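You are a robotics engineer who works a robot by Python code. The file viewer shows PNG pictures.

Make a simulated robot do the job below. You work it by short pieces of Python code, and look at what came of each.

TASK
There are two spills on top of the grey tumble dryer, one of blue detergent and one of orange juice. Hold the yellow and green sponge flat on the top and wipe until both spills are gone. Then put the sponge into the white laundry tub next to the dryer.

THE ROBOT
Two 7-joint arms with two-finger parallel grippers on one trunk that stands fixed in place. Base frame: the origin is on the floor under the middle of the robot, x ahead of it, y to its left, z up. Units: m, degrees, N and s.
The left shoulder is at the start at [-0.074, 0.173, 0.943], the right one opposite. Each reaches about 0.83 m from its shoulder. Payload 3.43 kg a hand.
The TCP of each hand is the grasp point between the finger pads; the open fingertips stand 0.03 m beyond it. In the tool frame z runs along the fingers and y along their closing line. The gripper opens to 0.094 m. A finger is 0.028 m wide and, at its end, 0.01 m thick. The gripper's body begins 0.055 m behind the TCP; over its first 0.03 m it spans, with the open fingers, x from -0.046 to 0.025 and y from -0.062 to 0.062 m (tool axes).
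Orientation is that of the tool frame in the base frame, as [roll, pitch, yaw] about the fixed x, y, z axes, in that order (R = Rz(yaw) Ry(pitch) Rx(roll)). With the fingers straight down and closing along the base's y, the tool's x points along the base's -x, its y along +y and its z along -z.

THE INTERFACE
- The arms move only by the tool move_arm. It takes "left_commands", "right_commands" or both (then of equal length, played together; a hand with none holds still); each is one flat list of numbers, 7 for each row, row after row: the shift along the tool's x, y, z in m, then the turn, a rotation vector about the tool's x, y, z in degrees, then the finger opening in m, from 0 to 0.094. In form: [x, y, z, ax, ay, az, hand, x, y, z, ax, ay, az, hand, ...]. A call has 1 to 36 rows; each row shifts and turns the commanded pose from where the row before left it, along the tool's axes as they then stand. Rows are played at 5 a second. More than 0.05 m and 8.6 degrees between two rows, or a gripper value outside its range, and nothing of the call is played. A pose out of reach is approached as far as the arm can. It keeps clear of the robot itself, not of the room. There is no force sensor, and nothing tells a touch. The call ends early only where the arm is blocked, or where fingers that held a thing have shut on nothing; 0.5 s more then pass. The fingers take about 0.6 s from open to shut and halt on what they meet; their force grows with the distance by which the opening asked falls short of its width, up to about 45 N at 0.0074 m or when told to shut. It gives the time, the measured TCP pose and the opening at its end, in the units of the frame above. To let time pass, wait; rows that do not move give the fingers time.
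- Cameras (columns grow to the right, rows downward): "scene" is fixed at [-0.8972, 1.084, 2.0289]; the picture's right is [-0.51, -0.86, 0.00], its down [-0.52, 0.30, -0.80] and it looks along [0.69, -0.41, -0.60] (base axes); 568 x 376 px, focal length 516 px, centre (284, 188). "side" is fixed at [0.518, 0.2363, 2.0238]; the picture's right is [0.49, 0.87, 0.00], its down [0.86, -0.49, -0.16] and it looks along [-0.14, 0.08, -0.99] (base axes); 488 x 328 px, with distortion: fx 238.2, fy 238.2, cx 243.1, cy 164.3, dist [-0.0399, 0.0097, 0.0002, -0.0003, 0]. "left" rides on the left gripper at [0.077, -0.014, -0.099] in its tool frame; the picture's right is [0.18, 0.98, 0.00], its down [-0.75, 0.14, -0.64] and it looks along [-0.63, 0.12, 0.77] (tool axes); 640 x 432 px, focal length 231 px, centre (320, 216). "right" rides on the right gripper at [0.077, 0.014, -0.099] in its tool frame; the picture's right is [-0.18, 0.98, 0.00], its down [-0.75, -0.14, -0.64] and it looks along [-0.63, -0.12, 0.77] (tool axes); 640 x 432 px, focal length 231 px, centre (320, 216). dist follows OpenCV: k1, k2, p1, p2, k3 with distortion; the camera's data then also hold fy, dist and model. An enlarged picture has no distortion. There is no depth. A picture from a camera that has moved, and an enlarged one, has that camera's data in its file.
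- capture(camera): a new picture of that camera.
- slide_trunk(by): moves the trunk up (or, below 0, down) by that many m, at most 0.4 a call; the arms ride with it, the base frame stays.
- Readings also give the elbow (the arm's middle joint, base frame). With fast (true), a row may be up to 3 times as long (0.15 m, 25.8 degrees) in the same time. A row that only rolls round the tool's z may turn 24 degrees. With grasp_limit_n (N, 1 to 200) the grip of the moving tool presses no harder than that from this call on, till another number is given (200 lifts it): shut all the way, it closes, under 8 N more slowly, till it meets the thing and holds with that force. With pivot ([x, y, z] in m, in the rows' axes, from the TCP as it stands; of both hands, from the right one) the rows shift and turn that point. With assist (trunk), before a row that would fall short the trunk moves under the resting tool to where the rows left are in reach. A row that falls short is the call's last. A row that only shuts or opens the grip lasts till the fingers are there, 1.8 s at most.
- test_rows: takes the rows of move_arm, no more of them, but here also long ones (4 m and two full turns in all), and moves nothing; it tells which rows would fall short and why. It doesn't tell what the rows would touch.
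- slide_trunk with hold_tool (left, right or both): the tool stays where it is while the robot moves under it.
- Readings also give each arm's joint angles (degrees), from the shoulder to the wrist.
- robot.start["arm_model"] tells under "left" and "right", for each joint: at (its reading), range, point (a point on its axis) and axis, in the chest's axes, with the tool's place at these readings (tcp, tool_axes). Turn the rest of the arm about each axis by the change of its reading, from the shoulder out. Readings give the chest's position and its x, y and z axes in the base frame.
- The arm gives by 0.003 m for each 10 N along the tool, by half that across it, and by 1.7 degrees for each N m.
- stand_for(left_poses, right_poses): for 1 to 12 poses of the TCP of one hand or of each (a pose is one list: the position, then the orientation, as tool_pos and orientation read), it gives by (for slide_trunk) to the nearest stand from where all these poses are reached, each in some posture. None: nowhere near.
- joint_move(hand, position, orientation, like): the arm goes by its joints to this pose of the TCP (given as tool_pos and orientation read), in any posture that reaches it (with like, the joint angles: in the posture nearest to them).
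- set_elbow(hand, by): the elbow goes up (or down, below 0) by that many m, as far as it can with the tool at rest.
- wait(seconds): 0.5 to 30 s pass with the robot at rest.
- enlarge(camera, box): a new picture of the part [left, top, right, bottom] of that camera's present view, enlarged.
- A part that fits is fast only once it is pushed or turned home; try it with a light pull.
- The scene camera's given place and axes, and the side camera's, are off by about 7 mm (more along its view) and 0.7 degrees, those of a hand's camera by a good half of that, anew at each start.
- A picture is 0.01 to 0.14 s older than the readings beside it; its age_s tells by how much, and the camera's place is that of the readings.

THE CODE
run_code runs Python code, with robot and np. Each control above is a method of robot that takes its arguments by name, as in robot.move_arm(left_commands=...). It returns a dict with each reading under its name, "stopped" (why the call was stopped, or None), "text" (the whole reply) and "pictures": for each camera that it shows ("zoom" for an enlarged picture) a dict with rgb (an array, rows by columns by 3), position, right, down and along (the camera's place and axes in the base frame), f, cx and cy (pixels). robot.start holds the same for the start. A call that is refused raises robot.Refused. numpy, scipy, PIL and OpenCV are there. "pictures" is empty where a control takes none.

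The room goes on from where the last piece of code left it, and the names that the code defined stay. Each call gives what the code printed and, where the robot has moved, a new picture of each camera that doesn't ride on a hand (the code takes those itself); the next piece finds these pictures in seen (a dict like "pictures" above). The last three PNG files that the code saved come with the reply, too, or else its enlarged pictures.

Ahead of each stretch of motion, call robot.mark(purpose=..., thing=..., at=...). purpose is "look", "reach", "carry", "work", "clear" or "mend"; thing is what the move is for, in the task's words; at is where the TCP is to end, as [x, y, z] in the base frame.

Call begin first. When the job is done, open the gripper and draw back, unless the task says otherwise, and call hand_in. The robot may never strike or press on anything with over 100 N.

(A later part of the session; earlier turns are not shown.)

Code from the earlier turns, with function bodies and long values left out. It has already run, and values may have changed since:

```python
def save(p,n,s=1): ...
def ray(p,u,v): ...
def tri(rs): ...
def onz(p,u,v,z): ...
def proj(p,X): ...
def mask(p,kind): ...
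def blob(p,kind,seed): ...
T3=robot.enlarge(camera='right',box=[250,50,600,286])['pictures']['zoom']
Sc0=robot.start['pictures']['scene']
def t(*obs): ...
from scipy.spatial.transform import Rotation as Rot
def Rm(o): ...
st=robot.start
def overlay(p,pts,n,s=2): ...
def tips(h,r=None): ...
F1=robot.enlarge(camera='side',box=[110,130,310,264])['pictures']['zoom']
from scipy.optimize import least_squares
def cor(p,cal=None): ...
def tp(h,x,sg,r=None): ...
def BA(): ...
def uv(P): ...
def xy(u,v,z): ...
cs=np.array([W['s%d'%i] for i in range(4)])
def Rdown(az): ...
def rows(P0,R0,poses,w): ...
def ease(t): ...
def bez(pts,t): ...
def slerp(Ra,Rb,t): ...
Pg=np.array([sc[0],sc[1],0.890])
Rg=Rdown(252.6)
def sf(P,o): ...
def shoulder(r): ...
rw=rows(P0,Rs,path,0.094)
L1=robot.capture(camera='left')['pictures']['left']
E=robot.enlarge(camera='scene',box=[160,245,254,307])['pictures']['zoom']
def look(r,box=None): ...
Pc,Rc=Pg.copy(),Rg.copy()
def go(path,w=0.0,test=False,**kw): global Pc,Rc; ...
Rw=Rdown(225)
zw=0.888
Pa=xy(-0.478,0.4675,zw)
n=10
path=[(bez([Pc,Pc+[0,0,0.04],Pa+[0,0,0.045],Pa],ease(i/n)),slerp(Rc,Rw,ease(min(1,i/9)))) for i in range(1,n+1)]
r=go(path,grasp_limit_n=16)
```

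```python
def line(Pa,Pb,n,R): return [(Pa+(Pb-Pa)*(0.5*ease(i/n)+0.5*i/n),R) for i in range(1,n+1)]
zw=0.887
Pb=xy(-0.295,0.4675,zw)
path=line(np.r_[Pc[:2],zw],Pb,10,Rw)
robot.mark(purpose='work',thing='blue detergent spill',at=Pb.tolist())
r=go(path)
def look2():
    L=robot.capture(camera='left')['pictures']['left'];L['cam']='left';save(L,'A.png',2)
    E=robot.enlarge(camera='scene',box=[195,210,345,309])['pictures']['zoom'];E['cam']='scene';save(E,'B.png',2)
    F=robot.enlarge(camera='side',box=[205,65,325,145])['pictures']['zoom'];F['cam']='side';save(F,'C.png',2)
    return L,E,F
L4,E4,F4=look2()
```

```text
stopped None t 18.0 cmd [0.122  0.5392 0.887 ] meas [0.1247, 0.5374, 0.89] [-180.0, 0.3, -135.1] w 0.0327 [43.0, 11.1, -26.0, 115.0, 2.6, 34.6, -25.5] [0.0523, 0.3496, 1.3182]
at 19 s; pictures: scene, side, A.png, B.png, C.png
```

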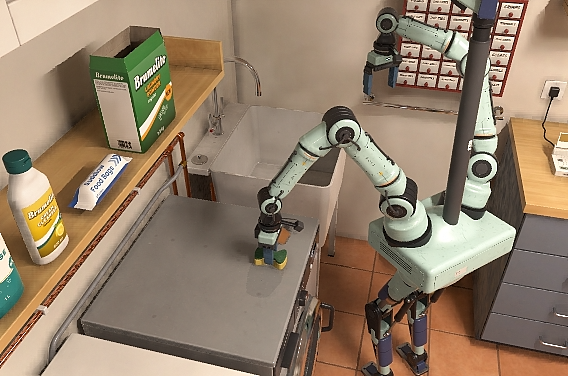

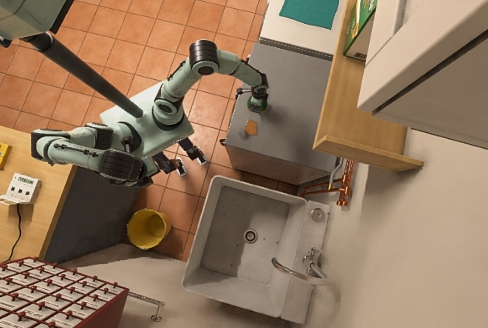

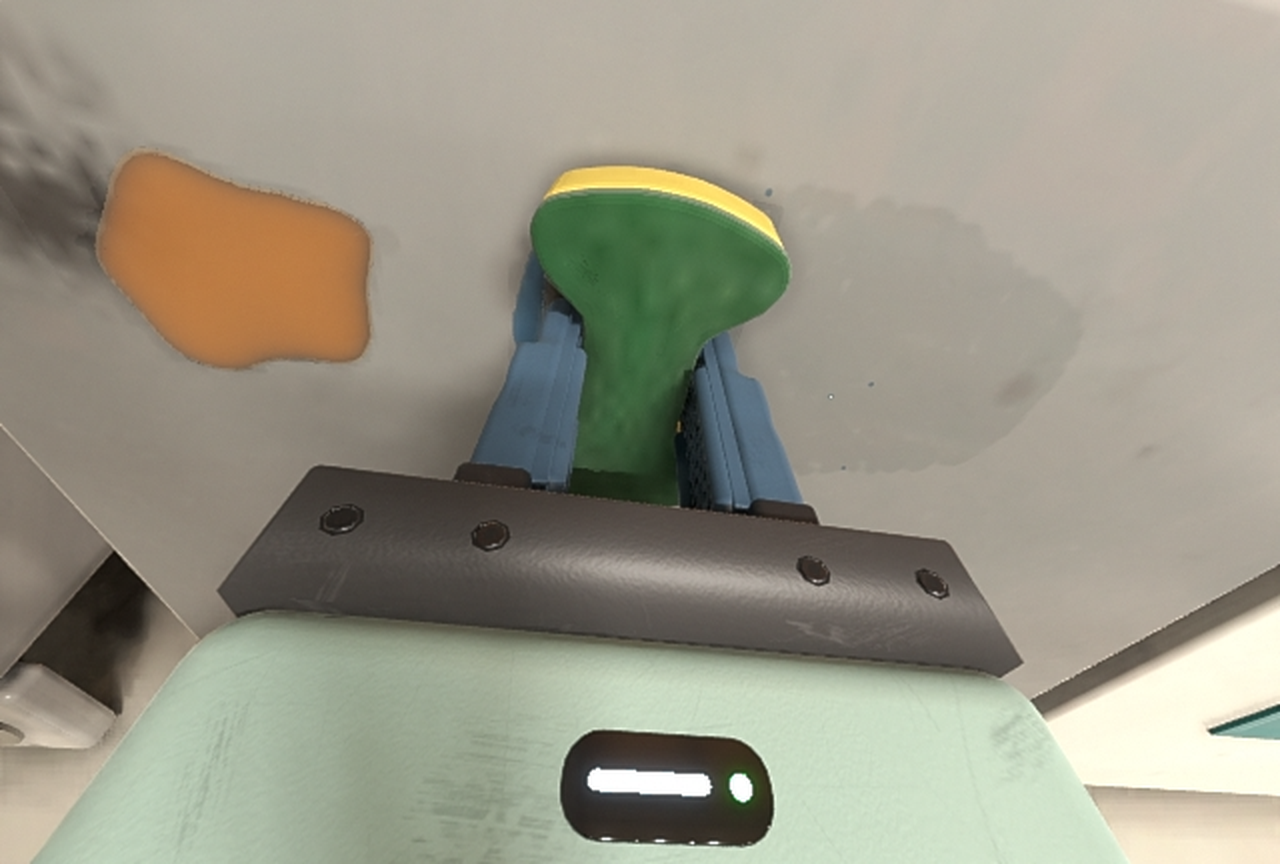

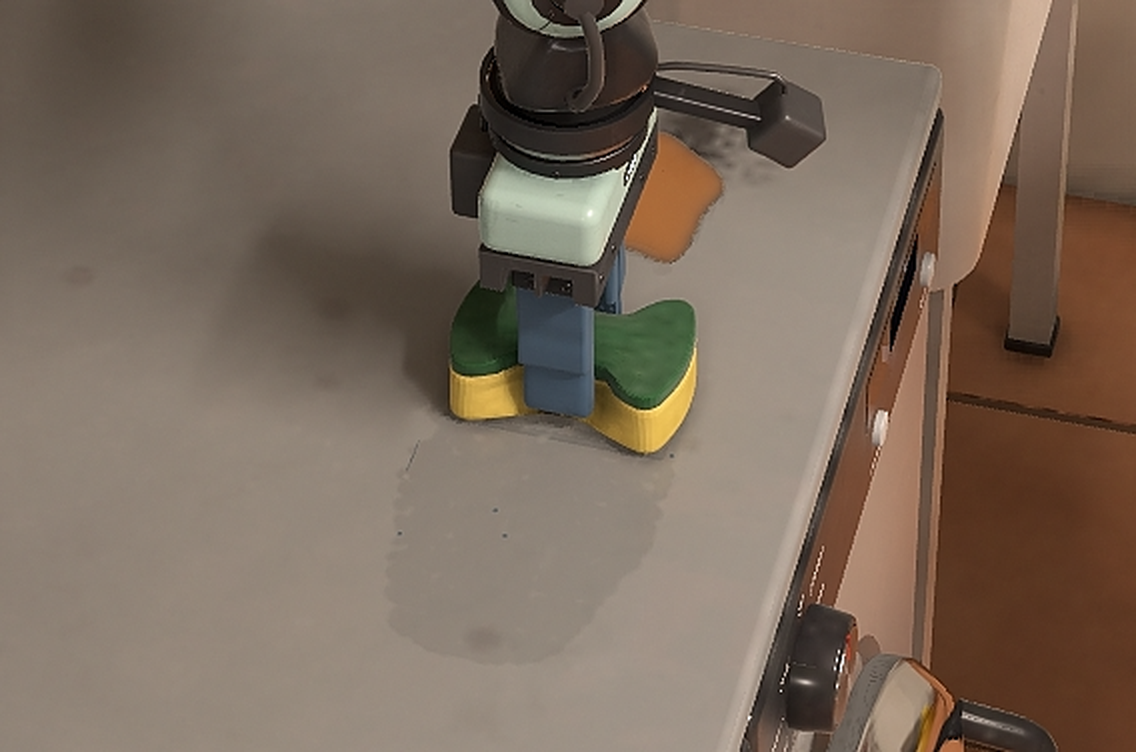

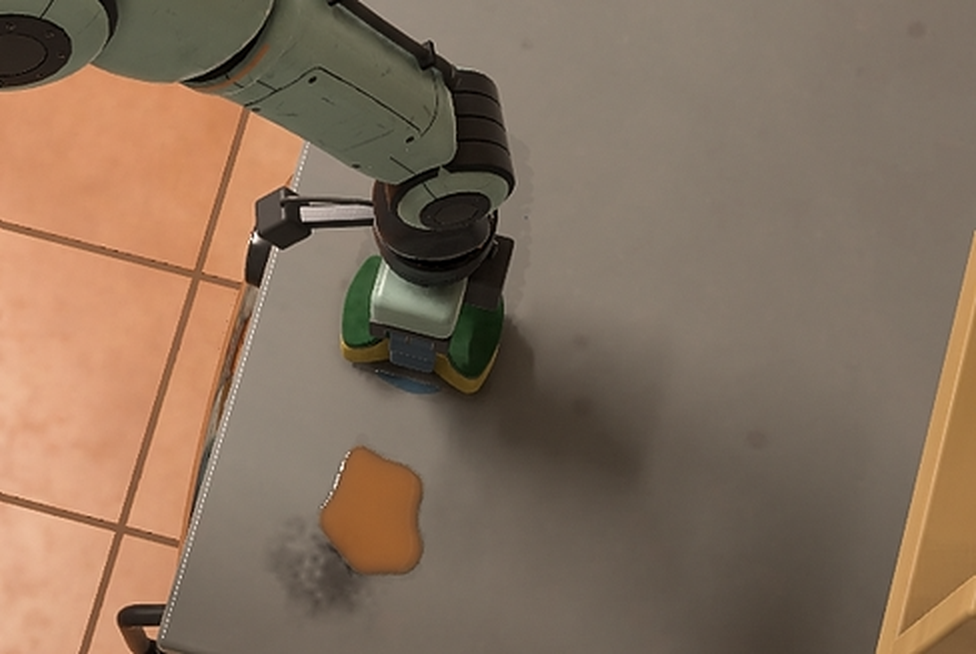

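```python
for q in [(768,191),(830,396),(871,384),(843,467),(515,320),(530,255)]:
    print(uv(onz(cor(L4),q[0]/2,q[1]/2,.85)))
for q in [(355,364),(440,392),(410,392)]:
    print(uv(onz(cor(F4),q[0]/2,q[1]/2,.85)))
for q in [(672,456),(400,533),(417,444),(406,471)]:
    print(uv(onz(cor(E4),q[0]/2,q[1]/2,.85)))
print(uv(r['left_tool_pos']))
K=robot.enlarge(camera='left',box=[350,70,590,250])['pictures']['zoom'];save(K,'A.png',2)
```

```text
[-0.3217  0.4186]
[-0.3685  0.48  ]
[-0.3808  0.4724]
[-0.39    0.5134]
[-0.254   0.4697]
[-0.2582  0.4476]
[-0.2638  0.4315]
[-0.26   0.489]
[-0.2549  0.4705]
[-0.3229  0.4168]
[-0.391   0.5122]
[-0.3426  0.5203]
[-0.3581  0.5202]
[-0.2918  0.4682]
at 19 s; pictures: A.png
```

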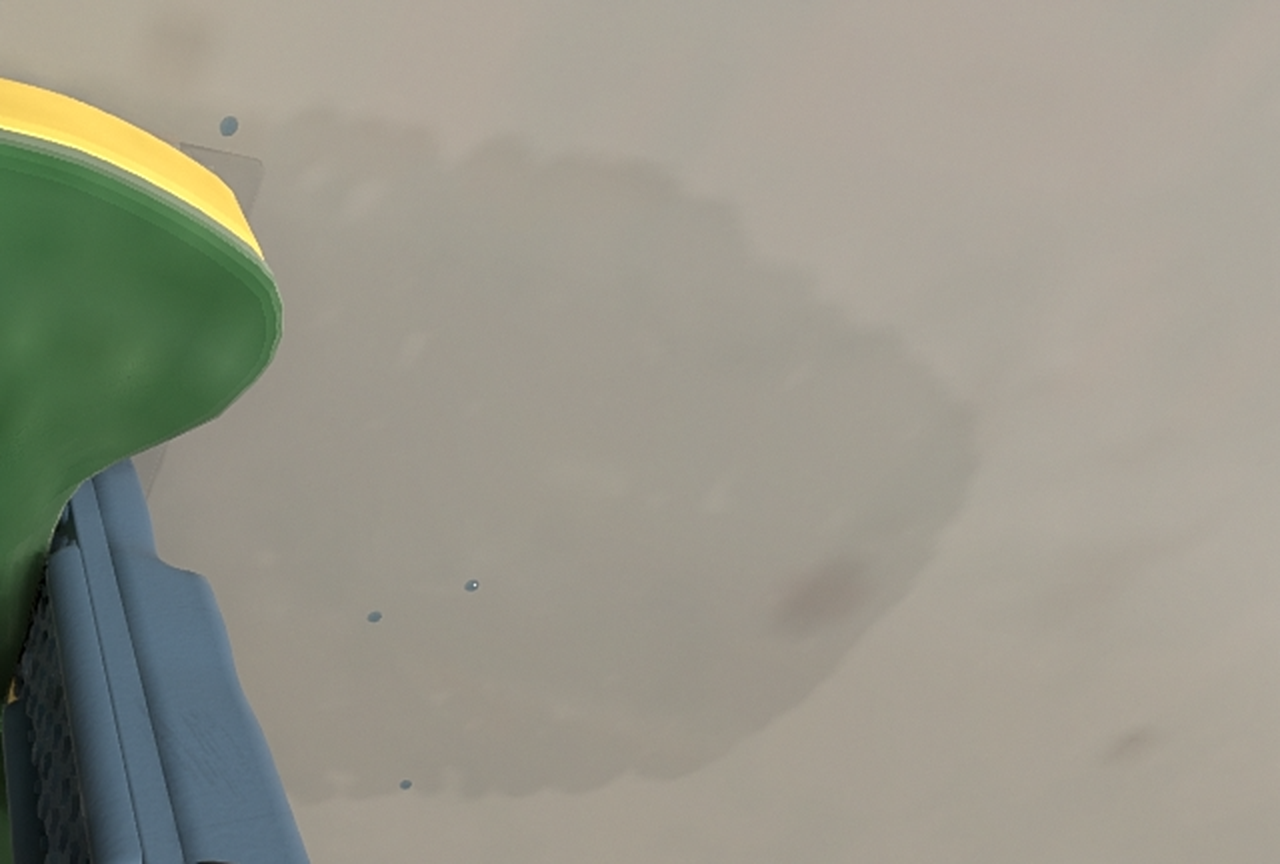

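```python
Pa=xy(-0.099,0.471,zw);Pb=xy(-0.250,0.468,zw)
n=10
path=[(bez([Pc,Pc+[0,0,0.04],Pa+[0,0,0.04],Pa],ease(i/n)),Rw) for i in range(1,n+1)]+line(Pa,Pb,13,Rw)
print(go(path,test=True))
robot.mark(purpose='work',thing='orange juice spill',at=Pb.tolist())
r=go(path)
L5,E5,F5=look2()
```

```text
every row is in reach
stopped None t 24.0 cmd [0.1541 0.5077 0.887 ] meas [0.1577, 0.5055, 0.8905] [-179.6, 0.1, -135.2] w 0.0311 [39.5, 9.8, -21.6, 117.9, -3.7, 33.5, -13.4] [0.0562, 0.3421, 1.3261]
at 25 s; pictures: scene, side, A.png, B.png, C.png
```

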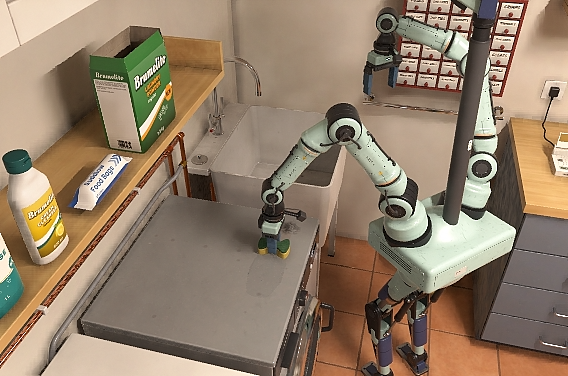

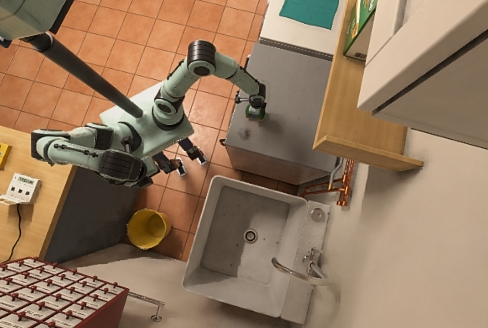

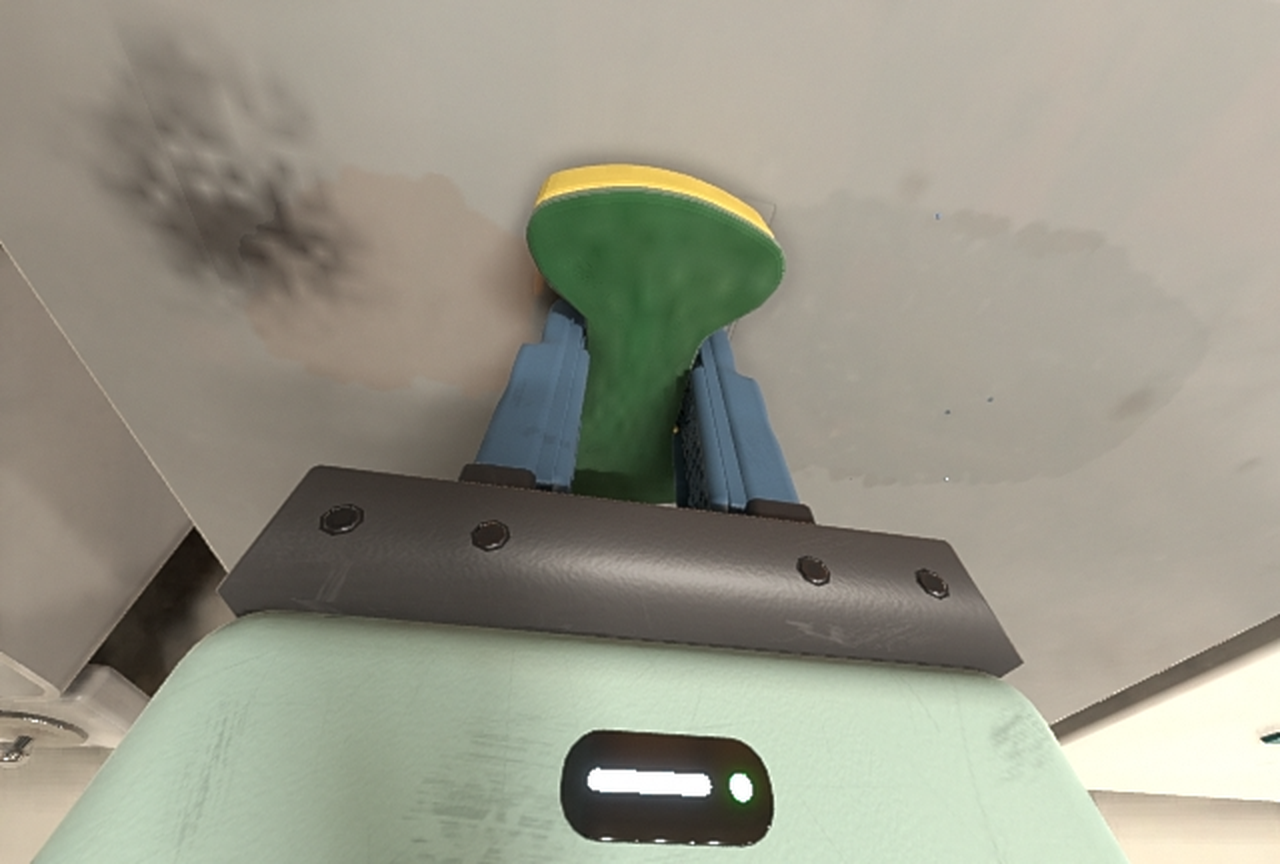

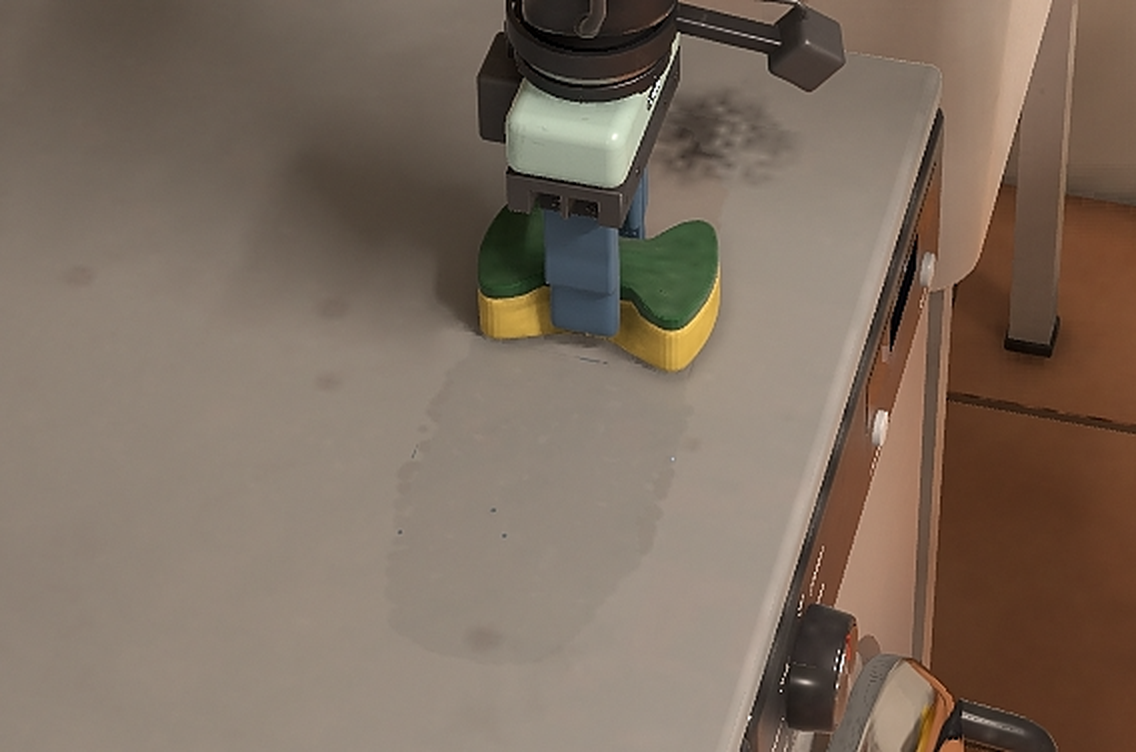

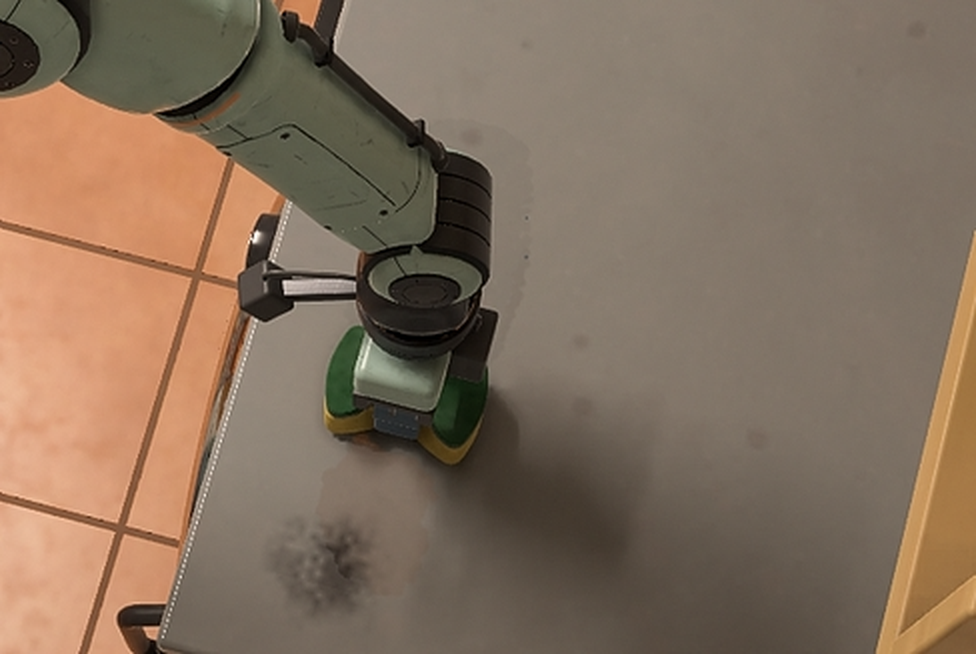

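```python
from scipy.interpolate import CubicSpline
def curve(pts,step,R,ramp=0.35):
    pts=np.array(pts);d=np.r_[0,np.cumsum(np.linalg.norm(np.diff(pts,axis=0),axis=1))]
    from scipy.interpolate import PchipInterpolator
    sp=PchipInterpolator(d,pts);n=int(np.ceil(d[-1]/step))+2
    w=np.ones(n);w[0]=w[-1]=.35;w[1]=w[-2]=.75;s=np.cumsum(w)/w.sum()
    return [(sp(x*d[-1]),R) for x in s]
zw=0.886
pts=[Pc]+[xy(u,v,zw) for u,v in[(-0.285,0.455),(-0.35,0.454),(-0.42,0.455),(-0.452,0.462),(-0.458,0.472),(-0.445,0.482),(-0.41,0.485),(-0.32,0.484),(-0.245,0.470),(-0.18,0.468),(-0.105,0.468)]]
path=curve(pts,0.016,Rw);print(len(path))
print(go(path,test=True))
robot.mark(purpose='work',thing='both spills',at=pts[-1].tolist())
r=go(path)
L6,E6,F6=look2()
```

```text
38
Traceback (most recent call last):
  File "code22", line 12, in <module>
    print(go(path,test=True))
          ~~^^^^^^^^^^^^^^^^
  File "code18", line 6, in go
    if test: return robot.test_rows(left_commands=rw)['text']
                    ~~~~~~~~~~~~~~~^^^^^^^^^^^^^^^^^^
Refused: commands must be a list of 7 to 252 entries
at 25 s; pictures: none, as the robot has not moved
```

```python
path=curve(pts,0.0172,Rw);print(len(path))
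print(go(path,test=True))
robot.mark(purpose='work',thing='both spills',at=pts[-1].tolist())
r=go(path)
L6,E6,F6=look2()
```

```text
36
every row is in reach
stopped None t 32.5 cmd [0.2567 0.4052 0.886 ] meas [0.2576, 0.4055, 0.8894] [179.9, 0.1, -135.0] w 0.0311 [15.2, 12.0, -22.4, 121.5, -16.5, 32.7, 20.5] [0.0886, 0.3157, 1.3271]
at 33 s; pictures: scene, side, A.png, B.png, C.png
```

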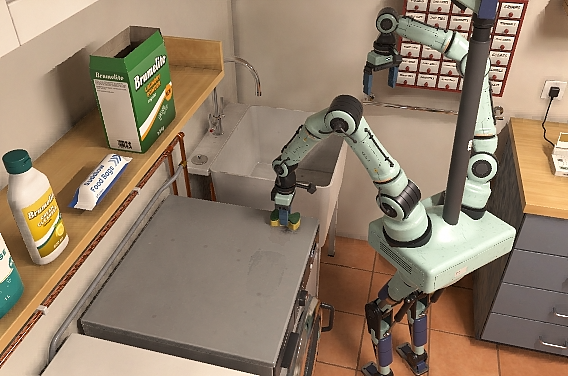

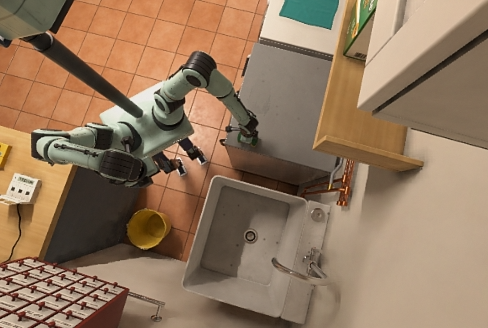

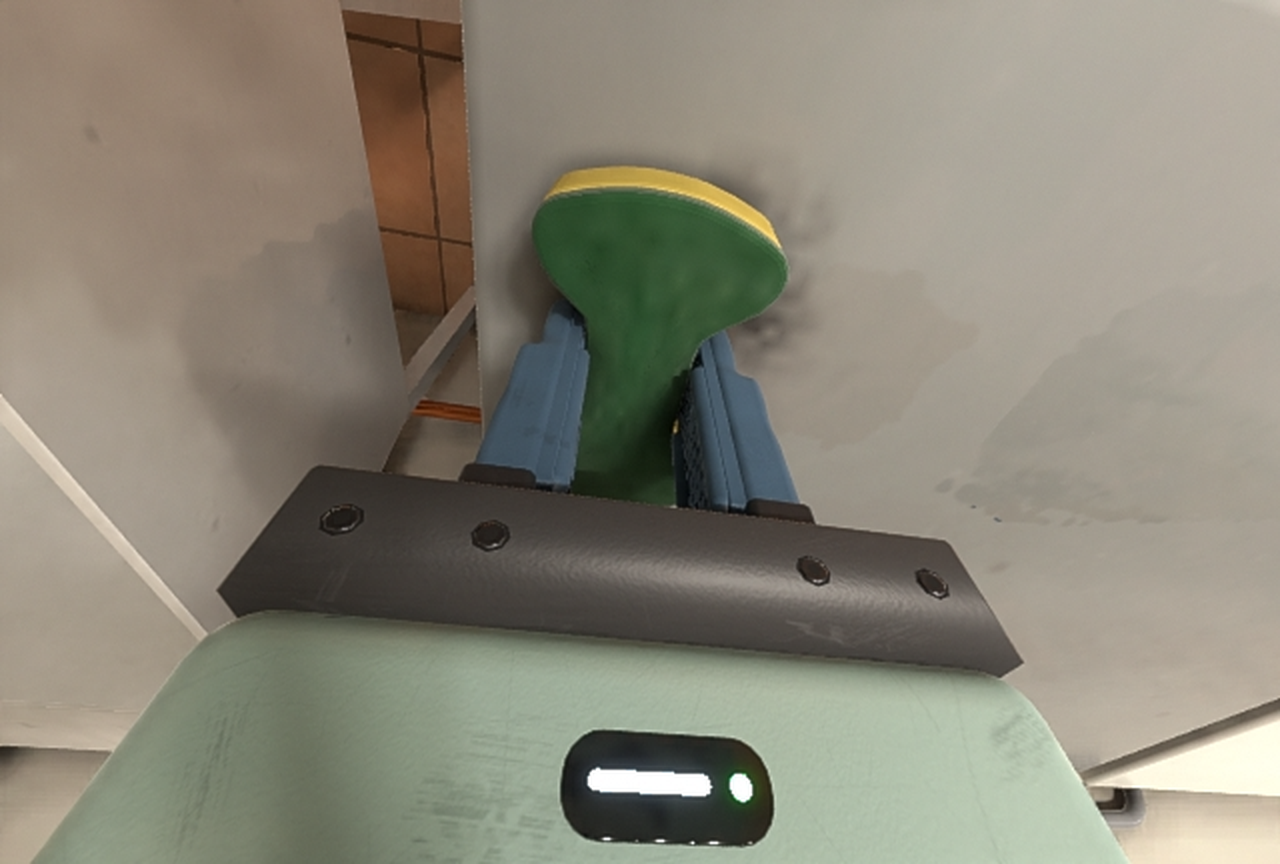

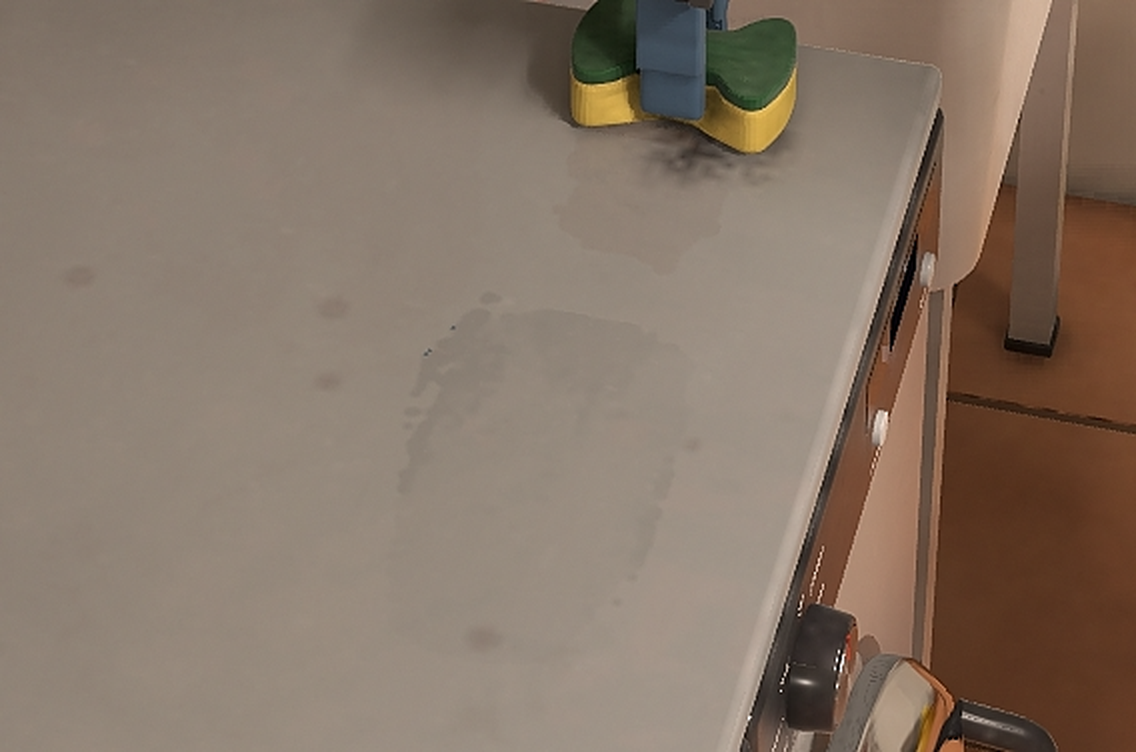

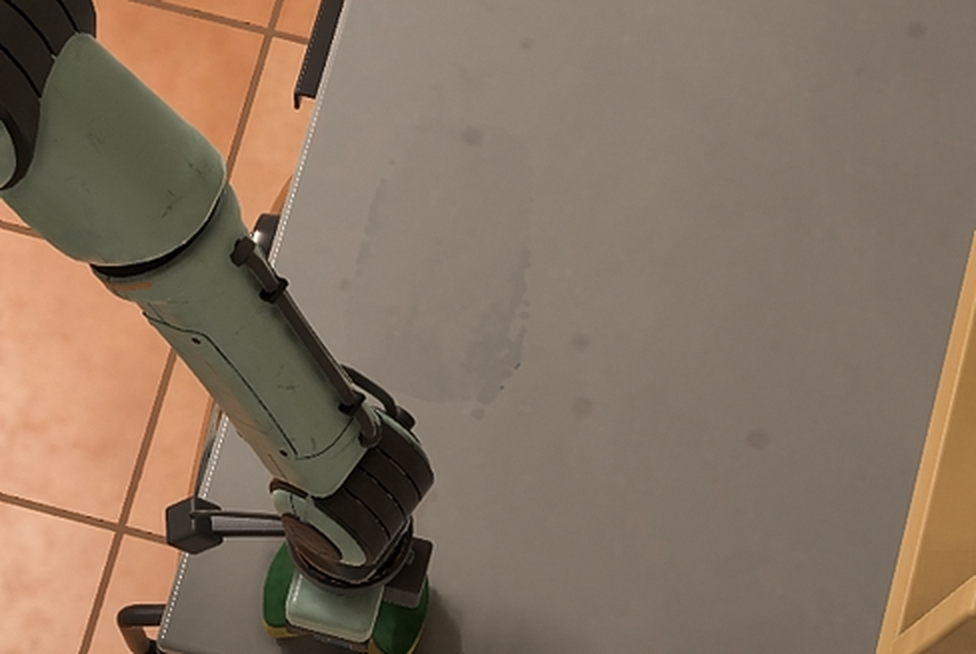

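```python
for q in [(453,328),(430,350),(426,354)]:
    print(uv(onz(cor(E6),q[0]/2,q[1]/2,.85)))
pts=[Pc]+[xy(u,v,zw) for u,v in[(-0.16,0.472),(-0.195,0.485),(-0.23,0.503),(-0.27,0.508),(-0.345,0.508)]]
path=curve(pts,0.014,Rw);print(len(path))
robot.mark(purpose='work',thing='last specks of the spills',at=pts[-1].tolist())
r=go(path)
L7,E7,F7=look2()
```

```text
[-0.2742  0.5259]
[-0.2892  0.5314]
[-0.2919  0.5324]
20
stopped None t 37.2 cmd [0.1153 0.6032 0.886 ] meas [0.118, 0.6006, 0.8893] [-179.6, 0.2, -135.1] w 0.031 [52.9, 18.5, -21.7, 100.2, 7.9, 42.3, -33.2] [0.0654, 0.3823, 1.2908]
at 37 s; pictures: scene, side, A.png, B.png, C.png
```

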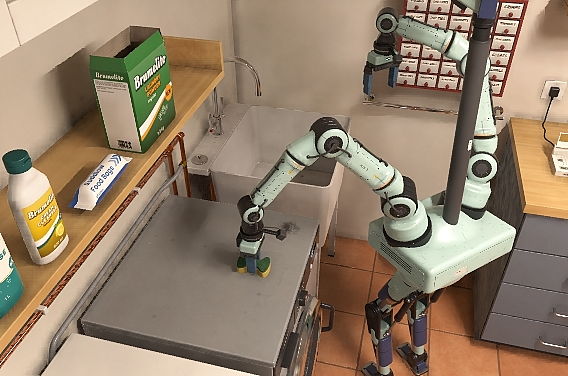

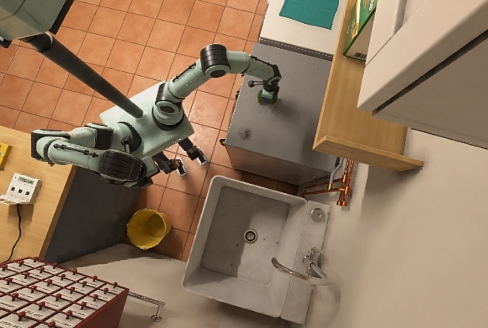

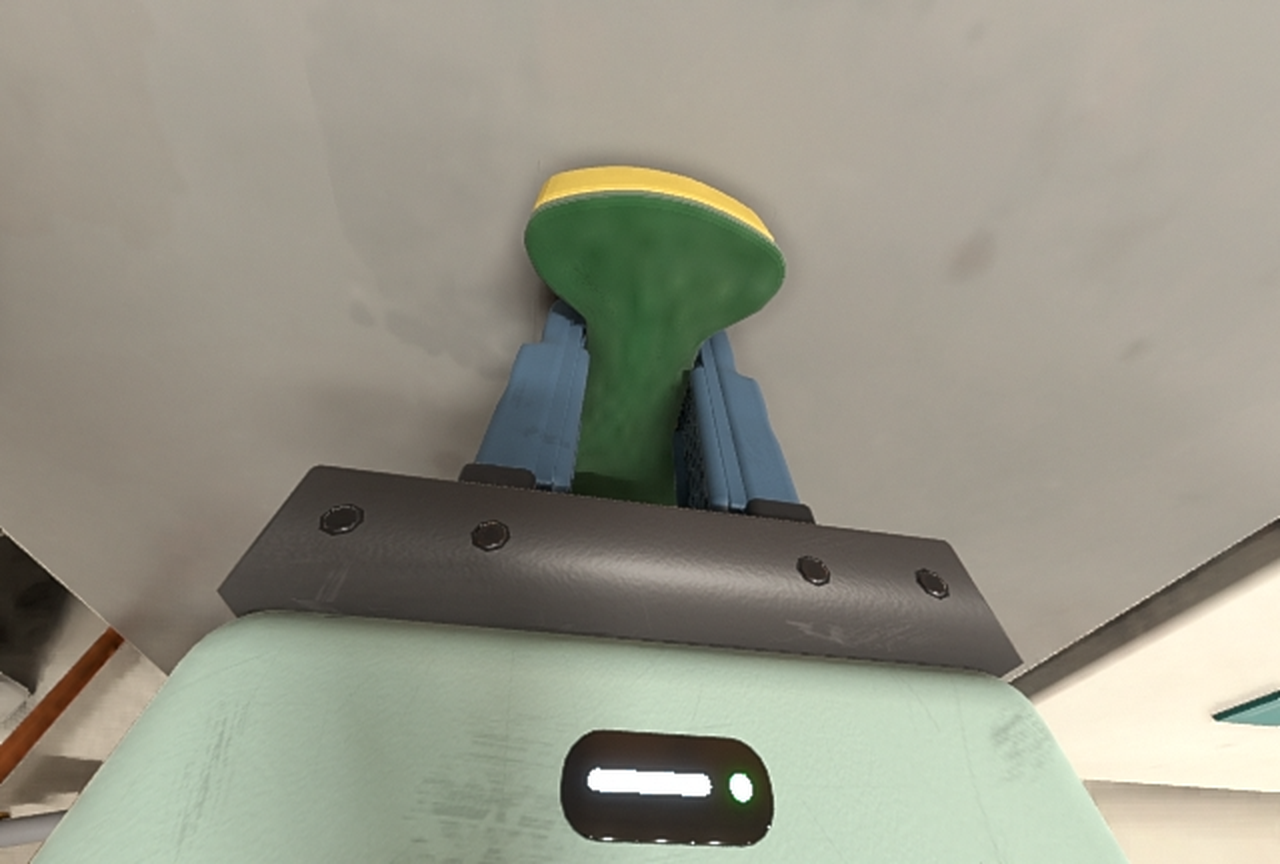

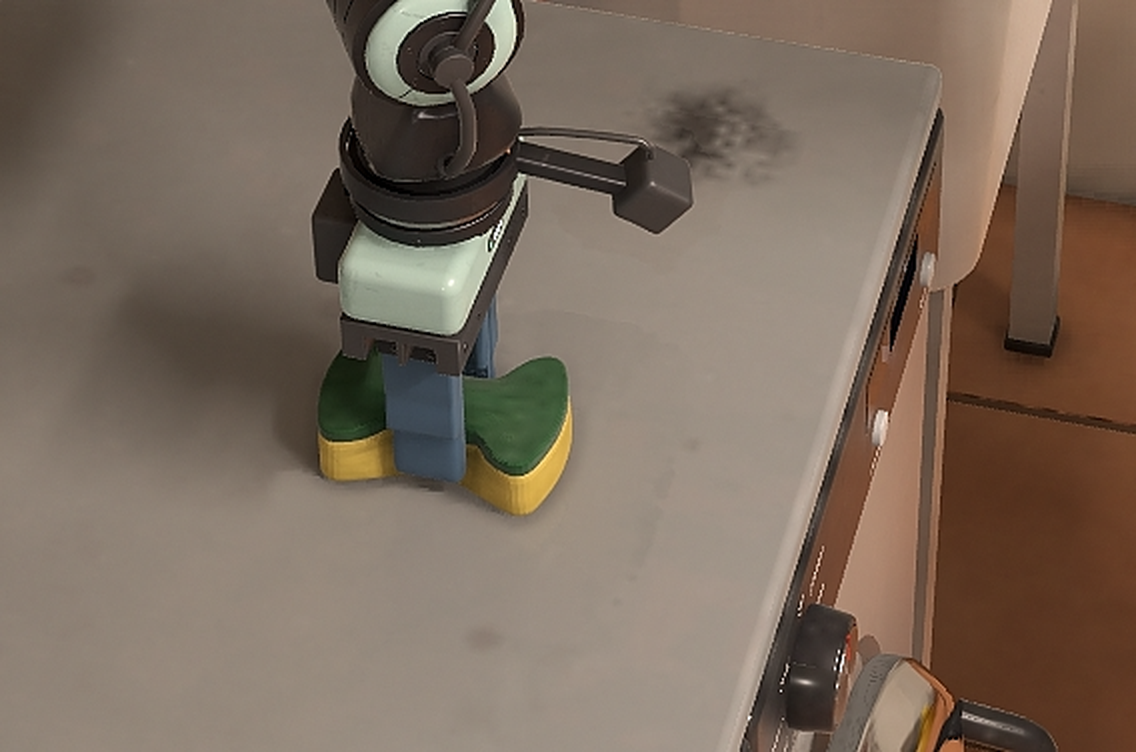

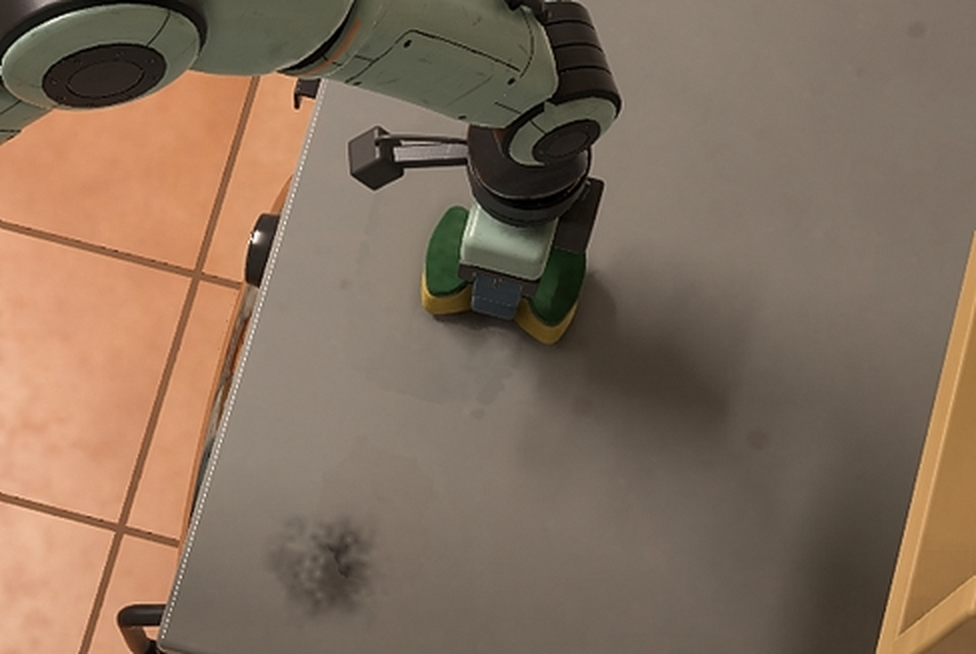

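```python
# rim inner edges (side view), floor edges
for q in [(700,290),(900,345),(1120,405),(617,340),(560,535),(500,740)]:
    print('rim',uv(onz(cor(F1),q[0]/2.5,q[1]/2.5,.858)))
for q in [(760,352),(1000,416),(660,420),(595,650)]:
    print('floor',uv(onz(cor(F1),q[0]/2.5,q[1]/2.5,.55)))
for q in [(800,340),(1000,528),(500,302),(300,540)]:
    print('rimR',uv(onz(cor(T3),q[0]/2,q[1]/2,.858)))
am=st['arm_model']['left']
def FK(q,r):
    Rr=np.eye(3);t=np.zeros(3);pts=[];axs=[]
    for i in range(7):
        p=np.array(am['point'][i]);ax=np.array(am['axis'][i]);ax=ax/np.linalg.norm(ax)
        pts.append(Rr@p+t);axs.append(Rr@ax)
        Ri=Rot.from_rotvec(ax*np.radians(q[i]-am['at'][i])).as_matrix()
        t=t+Rr@(p-Ri@p);Rr=Rr@Ri
    pts.append(Rr@np.array(am['tcp'])+t)
    Cx=np.array(r['chest axes']).T;c0=np.array(r['chest position'])
    return np.array(pts)@Cx.T+c0,Cx@Rr@np.array(am['tool_axes']).T,np.array(axs)@Cx.T
pp,RR,_=FK(r['left_joint angles'],r);print(pp,r['left_tool_pos'],r['left_elbow'])
def IK(P,R,r,q0,q3=None):
    def f(q):
        pp,RR,_=FK(q,r)
        e=np.r_[(pp[-1]-P)*100,Rot.from_matrix(RR.T@R).as_rotvec()*30]
        return np.r_[e,(q[2]-q3)*.1 if q3 is not None else (2-pp[3][2])*.3]
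    o=least_squares(f,q0);return o.x,np.linalg.norm(o.fun[:6])
u0,v0=0.119,0.362
rim=np.array([xy(u0,v,.86) for v in np.linspace(v0+.025,.82,200)]+[xy(u,v0,.86) for u in np.linspace(u0+.025,.66,200)]+[xy(u0+.025-.025*np.cos(t),v0+.025-.025*np.sin(t),.86) for t in np.linspace(0,1.57,10)])
def segd(a,b,Q):
    t=np.clip((Q-a)@(b-a)/((b-a)@(b-a)),0,1);return np.linalg.norm(Q-a-t[:,None]*(b-a),axis=1).min()
for x in (0.49,0.50,0.51,0.52,0.53):
    for q3 in (None,-25,-10):
        P=np.array([x,0.172,0.595]);q,e=IK(P,Rdown(315),r,[0,80,-20,50,0,40,130],q3)
        pp,_,_=FK(q,r);print(x,np.round(q),round(e,3),'elbow',pp[3],'forearm',round(segd(pp[4],pp[5],rim),3),uv(P))
```

```text
rim [0.1146 0.4087]
rim [0.1145 0.5779]
rim [0.114  0.7614]
rim [0.1718 0.3549]
rim [0.3325 0.3555]
rim [0.4945 0.3561]
floor [0.1369 0.4528]
floor [0.1344 0.7062]
floor [0.2305 0.3733]
floor [0.465  0.3748]
rimR [0.115  0.4898]
rimR [0.1158 0.6862]
rimR [0.1844 0.3553]
rimR [0.3491 0.3591]
[[-0.033   0.1189  0.9109]
 [-0.0218  0.173   1.059 ]
 [ 0.0025  0.2275  1.1352]
 [ 0.0661  0.3817  1.2913]
 [ 0.0897  0.4687  1.2445]
 [ 0.1188  0.6018  1.0949]
 [ 0.1193  0.6016  1.0248]
 [ 0.1202  0.6014  0.8898]] [0.118, 0.6006, 0.8893] [0.0654, 0.3823, 1.2908]
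0.49 [ -2.  84. -20.  60.  -0.  32. 135.] 0.001 elbow [0.3016 0.1724 1.0331] forearm 0.072 [0.2249 0.4681]
0.49 [ -5.  85. -25.  60.   9.  32. 130.] 0.0 elbow [0.3013 0.161  1.0326] forearm 0.069 [0.2249 0.4681]
0.49 [  3.  83. -10.  60. -18.  33. 145.] 0.0 elbow [0.3006 0.1956 1.0311] forearm 0.065 [0.2249 0.4681]
0.5 [ -2.  86. -20.  55.  -0.  35. 135.] 0.001 elbow [0.3007 0.1724 1.0239] forearm 0.075 [0.2319 0.4752]
0.5 [ -4.  87. -25.  55.   8.  35. 131.] 0.0 elbow [0.3005 0.162  1.0234] forearm 0.072 [0.2319 0.4752]
0.5 [  3.  85. -10.  55. -17.  36. 144.] 0.0 elbow [0.2999 0.1934 1.0221] forearm 0.068 [0.2319 0.4752]
0.51 [ -1.  88. -20.  50.  -0.  38. 135.] 0.002 elbow [0.2994 0.1724 1.0133] forearm 0.076 [0.239  0.4822]
0.51 [ -3.  89. -25.  50.   8.  38. 131.] 0.0 elbow [0.2992 0.1631 1.0129] forearm 0.073 [0.239  0.4822]
0.51 [  3.  87. -10.  50. -16.  39. 143.] 0.0 elbow [0.2986 0.191  1.0117] forearm 0.069 [0.239  0.4822]
0.52 [ -0.  90. -20.  45.  -0.  41. 135.] 0.002 elbow [0.2973 0.1724 1.0007] forearm 0.076 [0.2461 0.4893]
0.52 [ -2.  91. -25.  45.   7.  41. 132.] 0.0 elbow [0.2971 0.1645 1.0003] forearm 0.074 [0.2461 0.4893]
0.52 [  4.  89. -10.  45. -15.  42. 141.] 0.0 elbow [0.2967 0.1882 0.9993] forearm 0.07 [0.2461 0.4893]
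0.53 [  1.  92. -20.  38.  -0.  45. 135.] 0.002 elbow [0.294  0.1724 0.9848] forearm 0.074 [0.2531 0.4964]
0.53 [ -1.  93. -25.  38.   7.  45. 133.] 0.0 elbow [0.2939 0.1662 0.9845] forearm 0.072 [0.2531 0.4964]
0.53 [  4.  92. -10.  38. -14.  46. 140.] 0.0 elbow [0.2935 0.1848 0.9837] forearm 0.069 [0.2531 0.4964]
at 37 s; pictures: none, as the robot has not moved
```

```python
Rt=Rdown(305);Pt=np.array([0.512,0.175,0.90])
n=19
path=[(bez([Pc,Pc+[0,0,0.10],Pc+[0.08,-0.08,0.08],np.array([0.45,0.25,0.97]),Pt+[0,0,0.085],Pt],0.75*ease(i/n)+0.25*i/n),slerp(Rc,Rt,ease(max(0,(i-1)/(n-1))))) for i in range(1,n+1)]
M=np.array(rows(Pc,Rc,path,0)).reshape(-1,7);print(np.linalg.norm(M[:,:3],axis=1).max(),np.linalg.norm(M[:,3:6],axis=1).max())
PP=np.array([p for p,_ in path]);print(np.c_[uv(PP),PP[:,2]])
tx=go(path,test=True);print(tx)
ok=all(p[2]>0.935 for p in PP if 0.05<uv(p)[0]<0.18)
if tx=='every row is in reach' and ok:
    robot.mark(purpose='carry',thing='yellow and green sponge',at=[0.512,0.172,0.593])
    r=go(path)
    L8,E8,F8=look2()
```

```text
0.06946969278167883 6.639231824417019
[[-0.3446  0.508   0.8952]
 [-0.3421  0.508   0.908 ]
 [-0.3351  0.5079  0.9222]
 [-0.3206  0.5077  0.9357]
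 [-0.296   0.5072  0.9473]
 [-0.2593  0.5064  0.9562]
 [-0.2101  0.5051  0.9625]
 [-0.1502  0.5033  0.9664]
 [-0.083   0.501   0.9684]
 [-0.0136  0.4984  0.9688]
 [ 0.0527  0.4957  0.9677]
 [ 0.1112  0.4931  0.9648]
 [ 0.1585  0.4907  0.9597]
 [ 0.1933  0.4888  0.9522]
 [ 0.2162  0.4874  0.9424]
 [ 0.2294  0.4865  0.9308]
 [ 0.2357  0.486   0.9187]
 [ 0.2379  0.4858  0.9078]
 [ 0.2383  0.4858  0.9   ]]
every row is in reach
Traceback (most recent call last):
  File "code26", line 11, in <module>
    r=go(path)
  File "code18", line 7, in go
    r=robot.move_arm(left_commands=rw,**kw)
Refused: row 8 steps farther than a row can; nothing moved
at 37 s; pictures: scene, side
```

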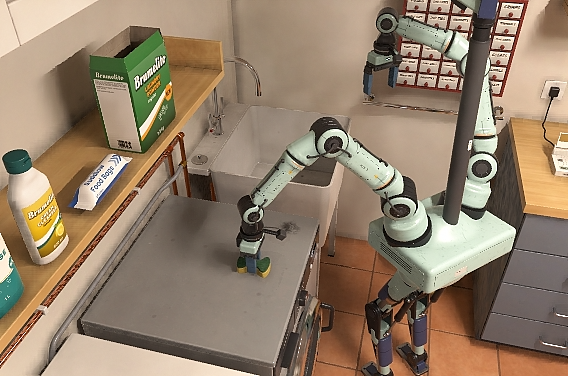

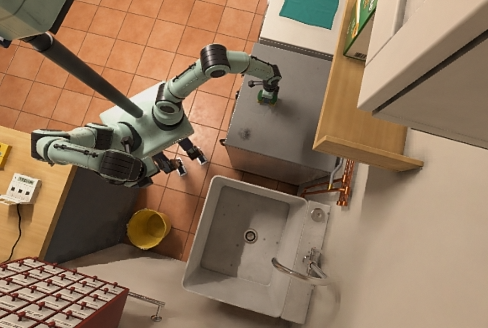

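```python
def arc(ctrl,step,Ra,Rb,r0=0.03,r1=0.97):
    D=np.array([bez(ctrl,t) for t in np.linspace(0,1,400)]);d=np.r_[0,np.cumsum(np.linalg.norm(np.diff(D,axis=0),axis=1))]
    n=max(6,int(np.ceil(d[-1]/step))+3);w=np.ones(n);w[[0,-1]]=.2;w[[1,-2]]=.5;w[[2,-3]]=.8;s=np.cumsum(w)/w.sum()
    return [(np.array([np.interp(x*d[-1],d,D[:,k]) for k in range(3)]),slerp(Ra,Rb,np.clip((x-r0)/(r1-r0),0,1))) for x in s]
path=arc([Pc,Pc+[0,0,0.10],Pc+[0.08,-0.08,0.08],np.array([0.45,0.25,0.97]),Pt+[0,0,0.085],Pt],0.042,Rc,Rt)
M=np.array(rows(Pc,Rc,path,0)).reshape(-1,7);print(len(M),np.linalg.norm(M[:,:3],axis=1).max(),np.linalg.norm(M[:,3:6],axis=1).max())
tx=go(path,test=True);print(tx)
if tx=='every row is in reach':
    robot.mark(purpose='carry',thing='yellow and green sponge',at=Pt.tolist())
    r=go(path)
    L8,E8,F8=look2()
```

```text
19 0.040833514510046805 5.319148936170227
every row is in reach
stopped None t 41.5 cmd [0.512 0.175 0.9  ] meas [0.5146, 0.1747, 0.901] [179.9, -0.2, -55.0] w 0.0307 [-9.3, 46.4, -10.6, 73.4, -14.7, 57.7, 134.0] [0.2465, 0.2079, 1.2332]
at 41 s; pictures: scene, side, A.png, B.png, C.png
```

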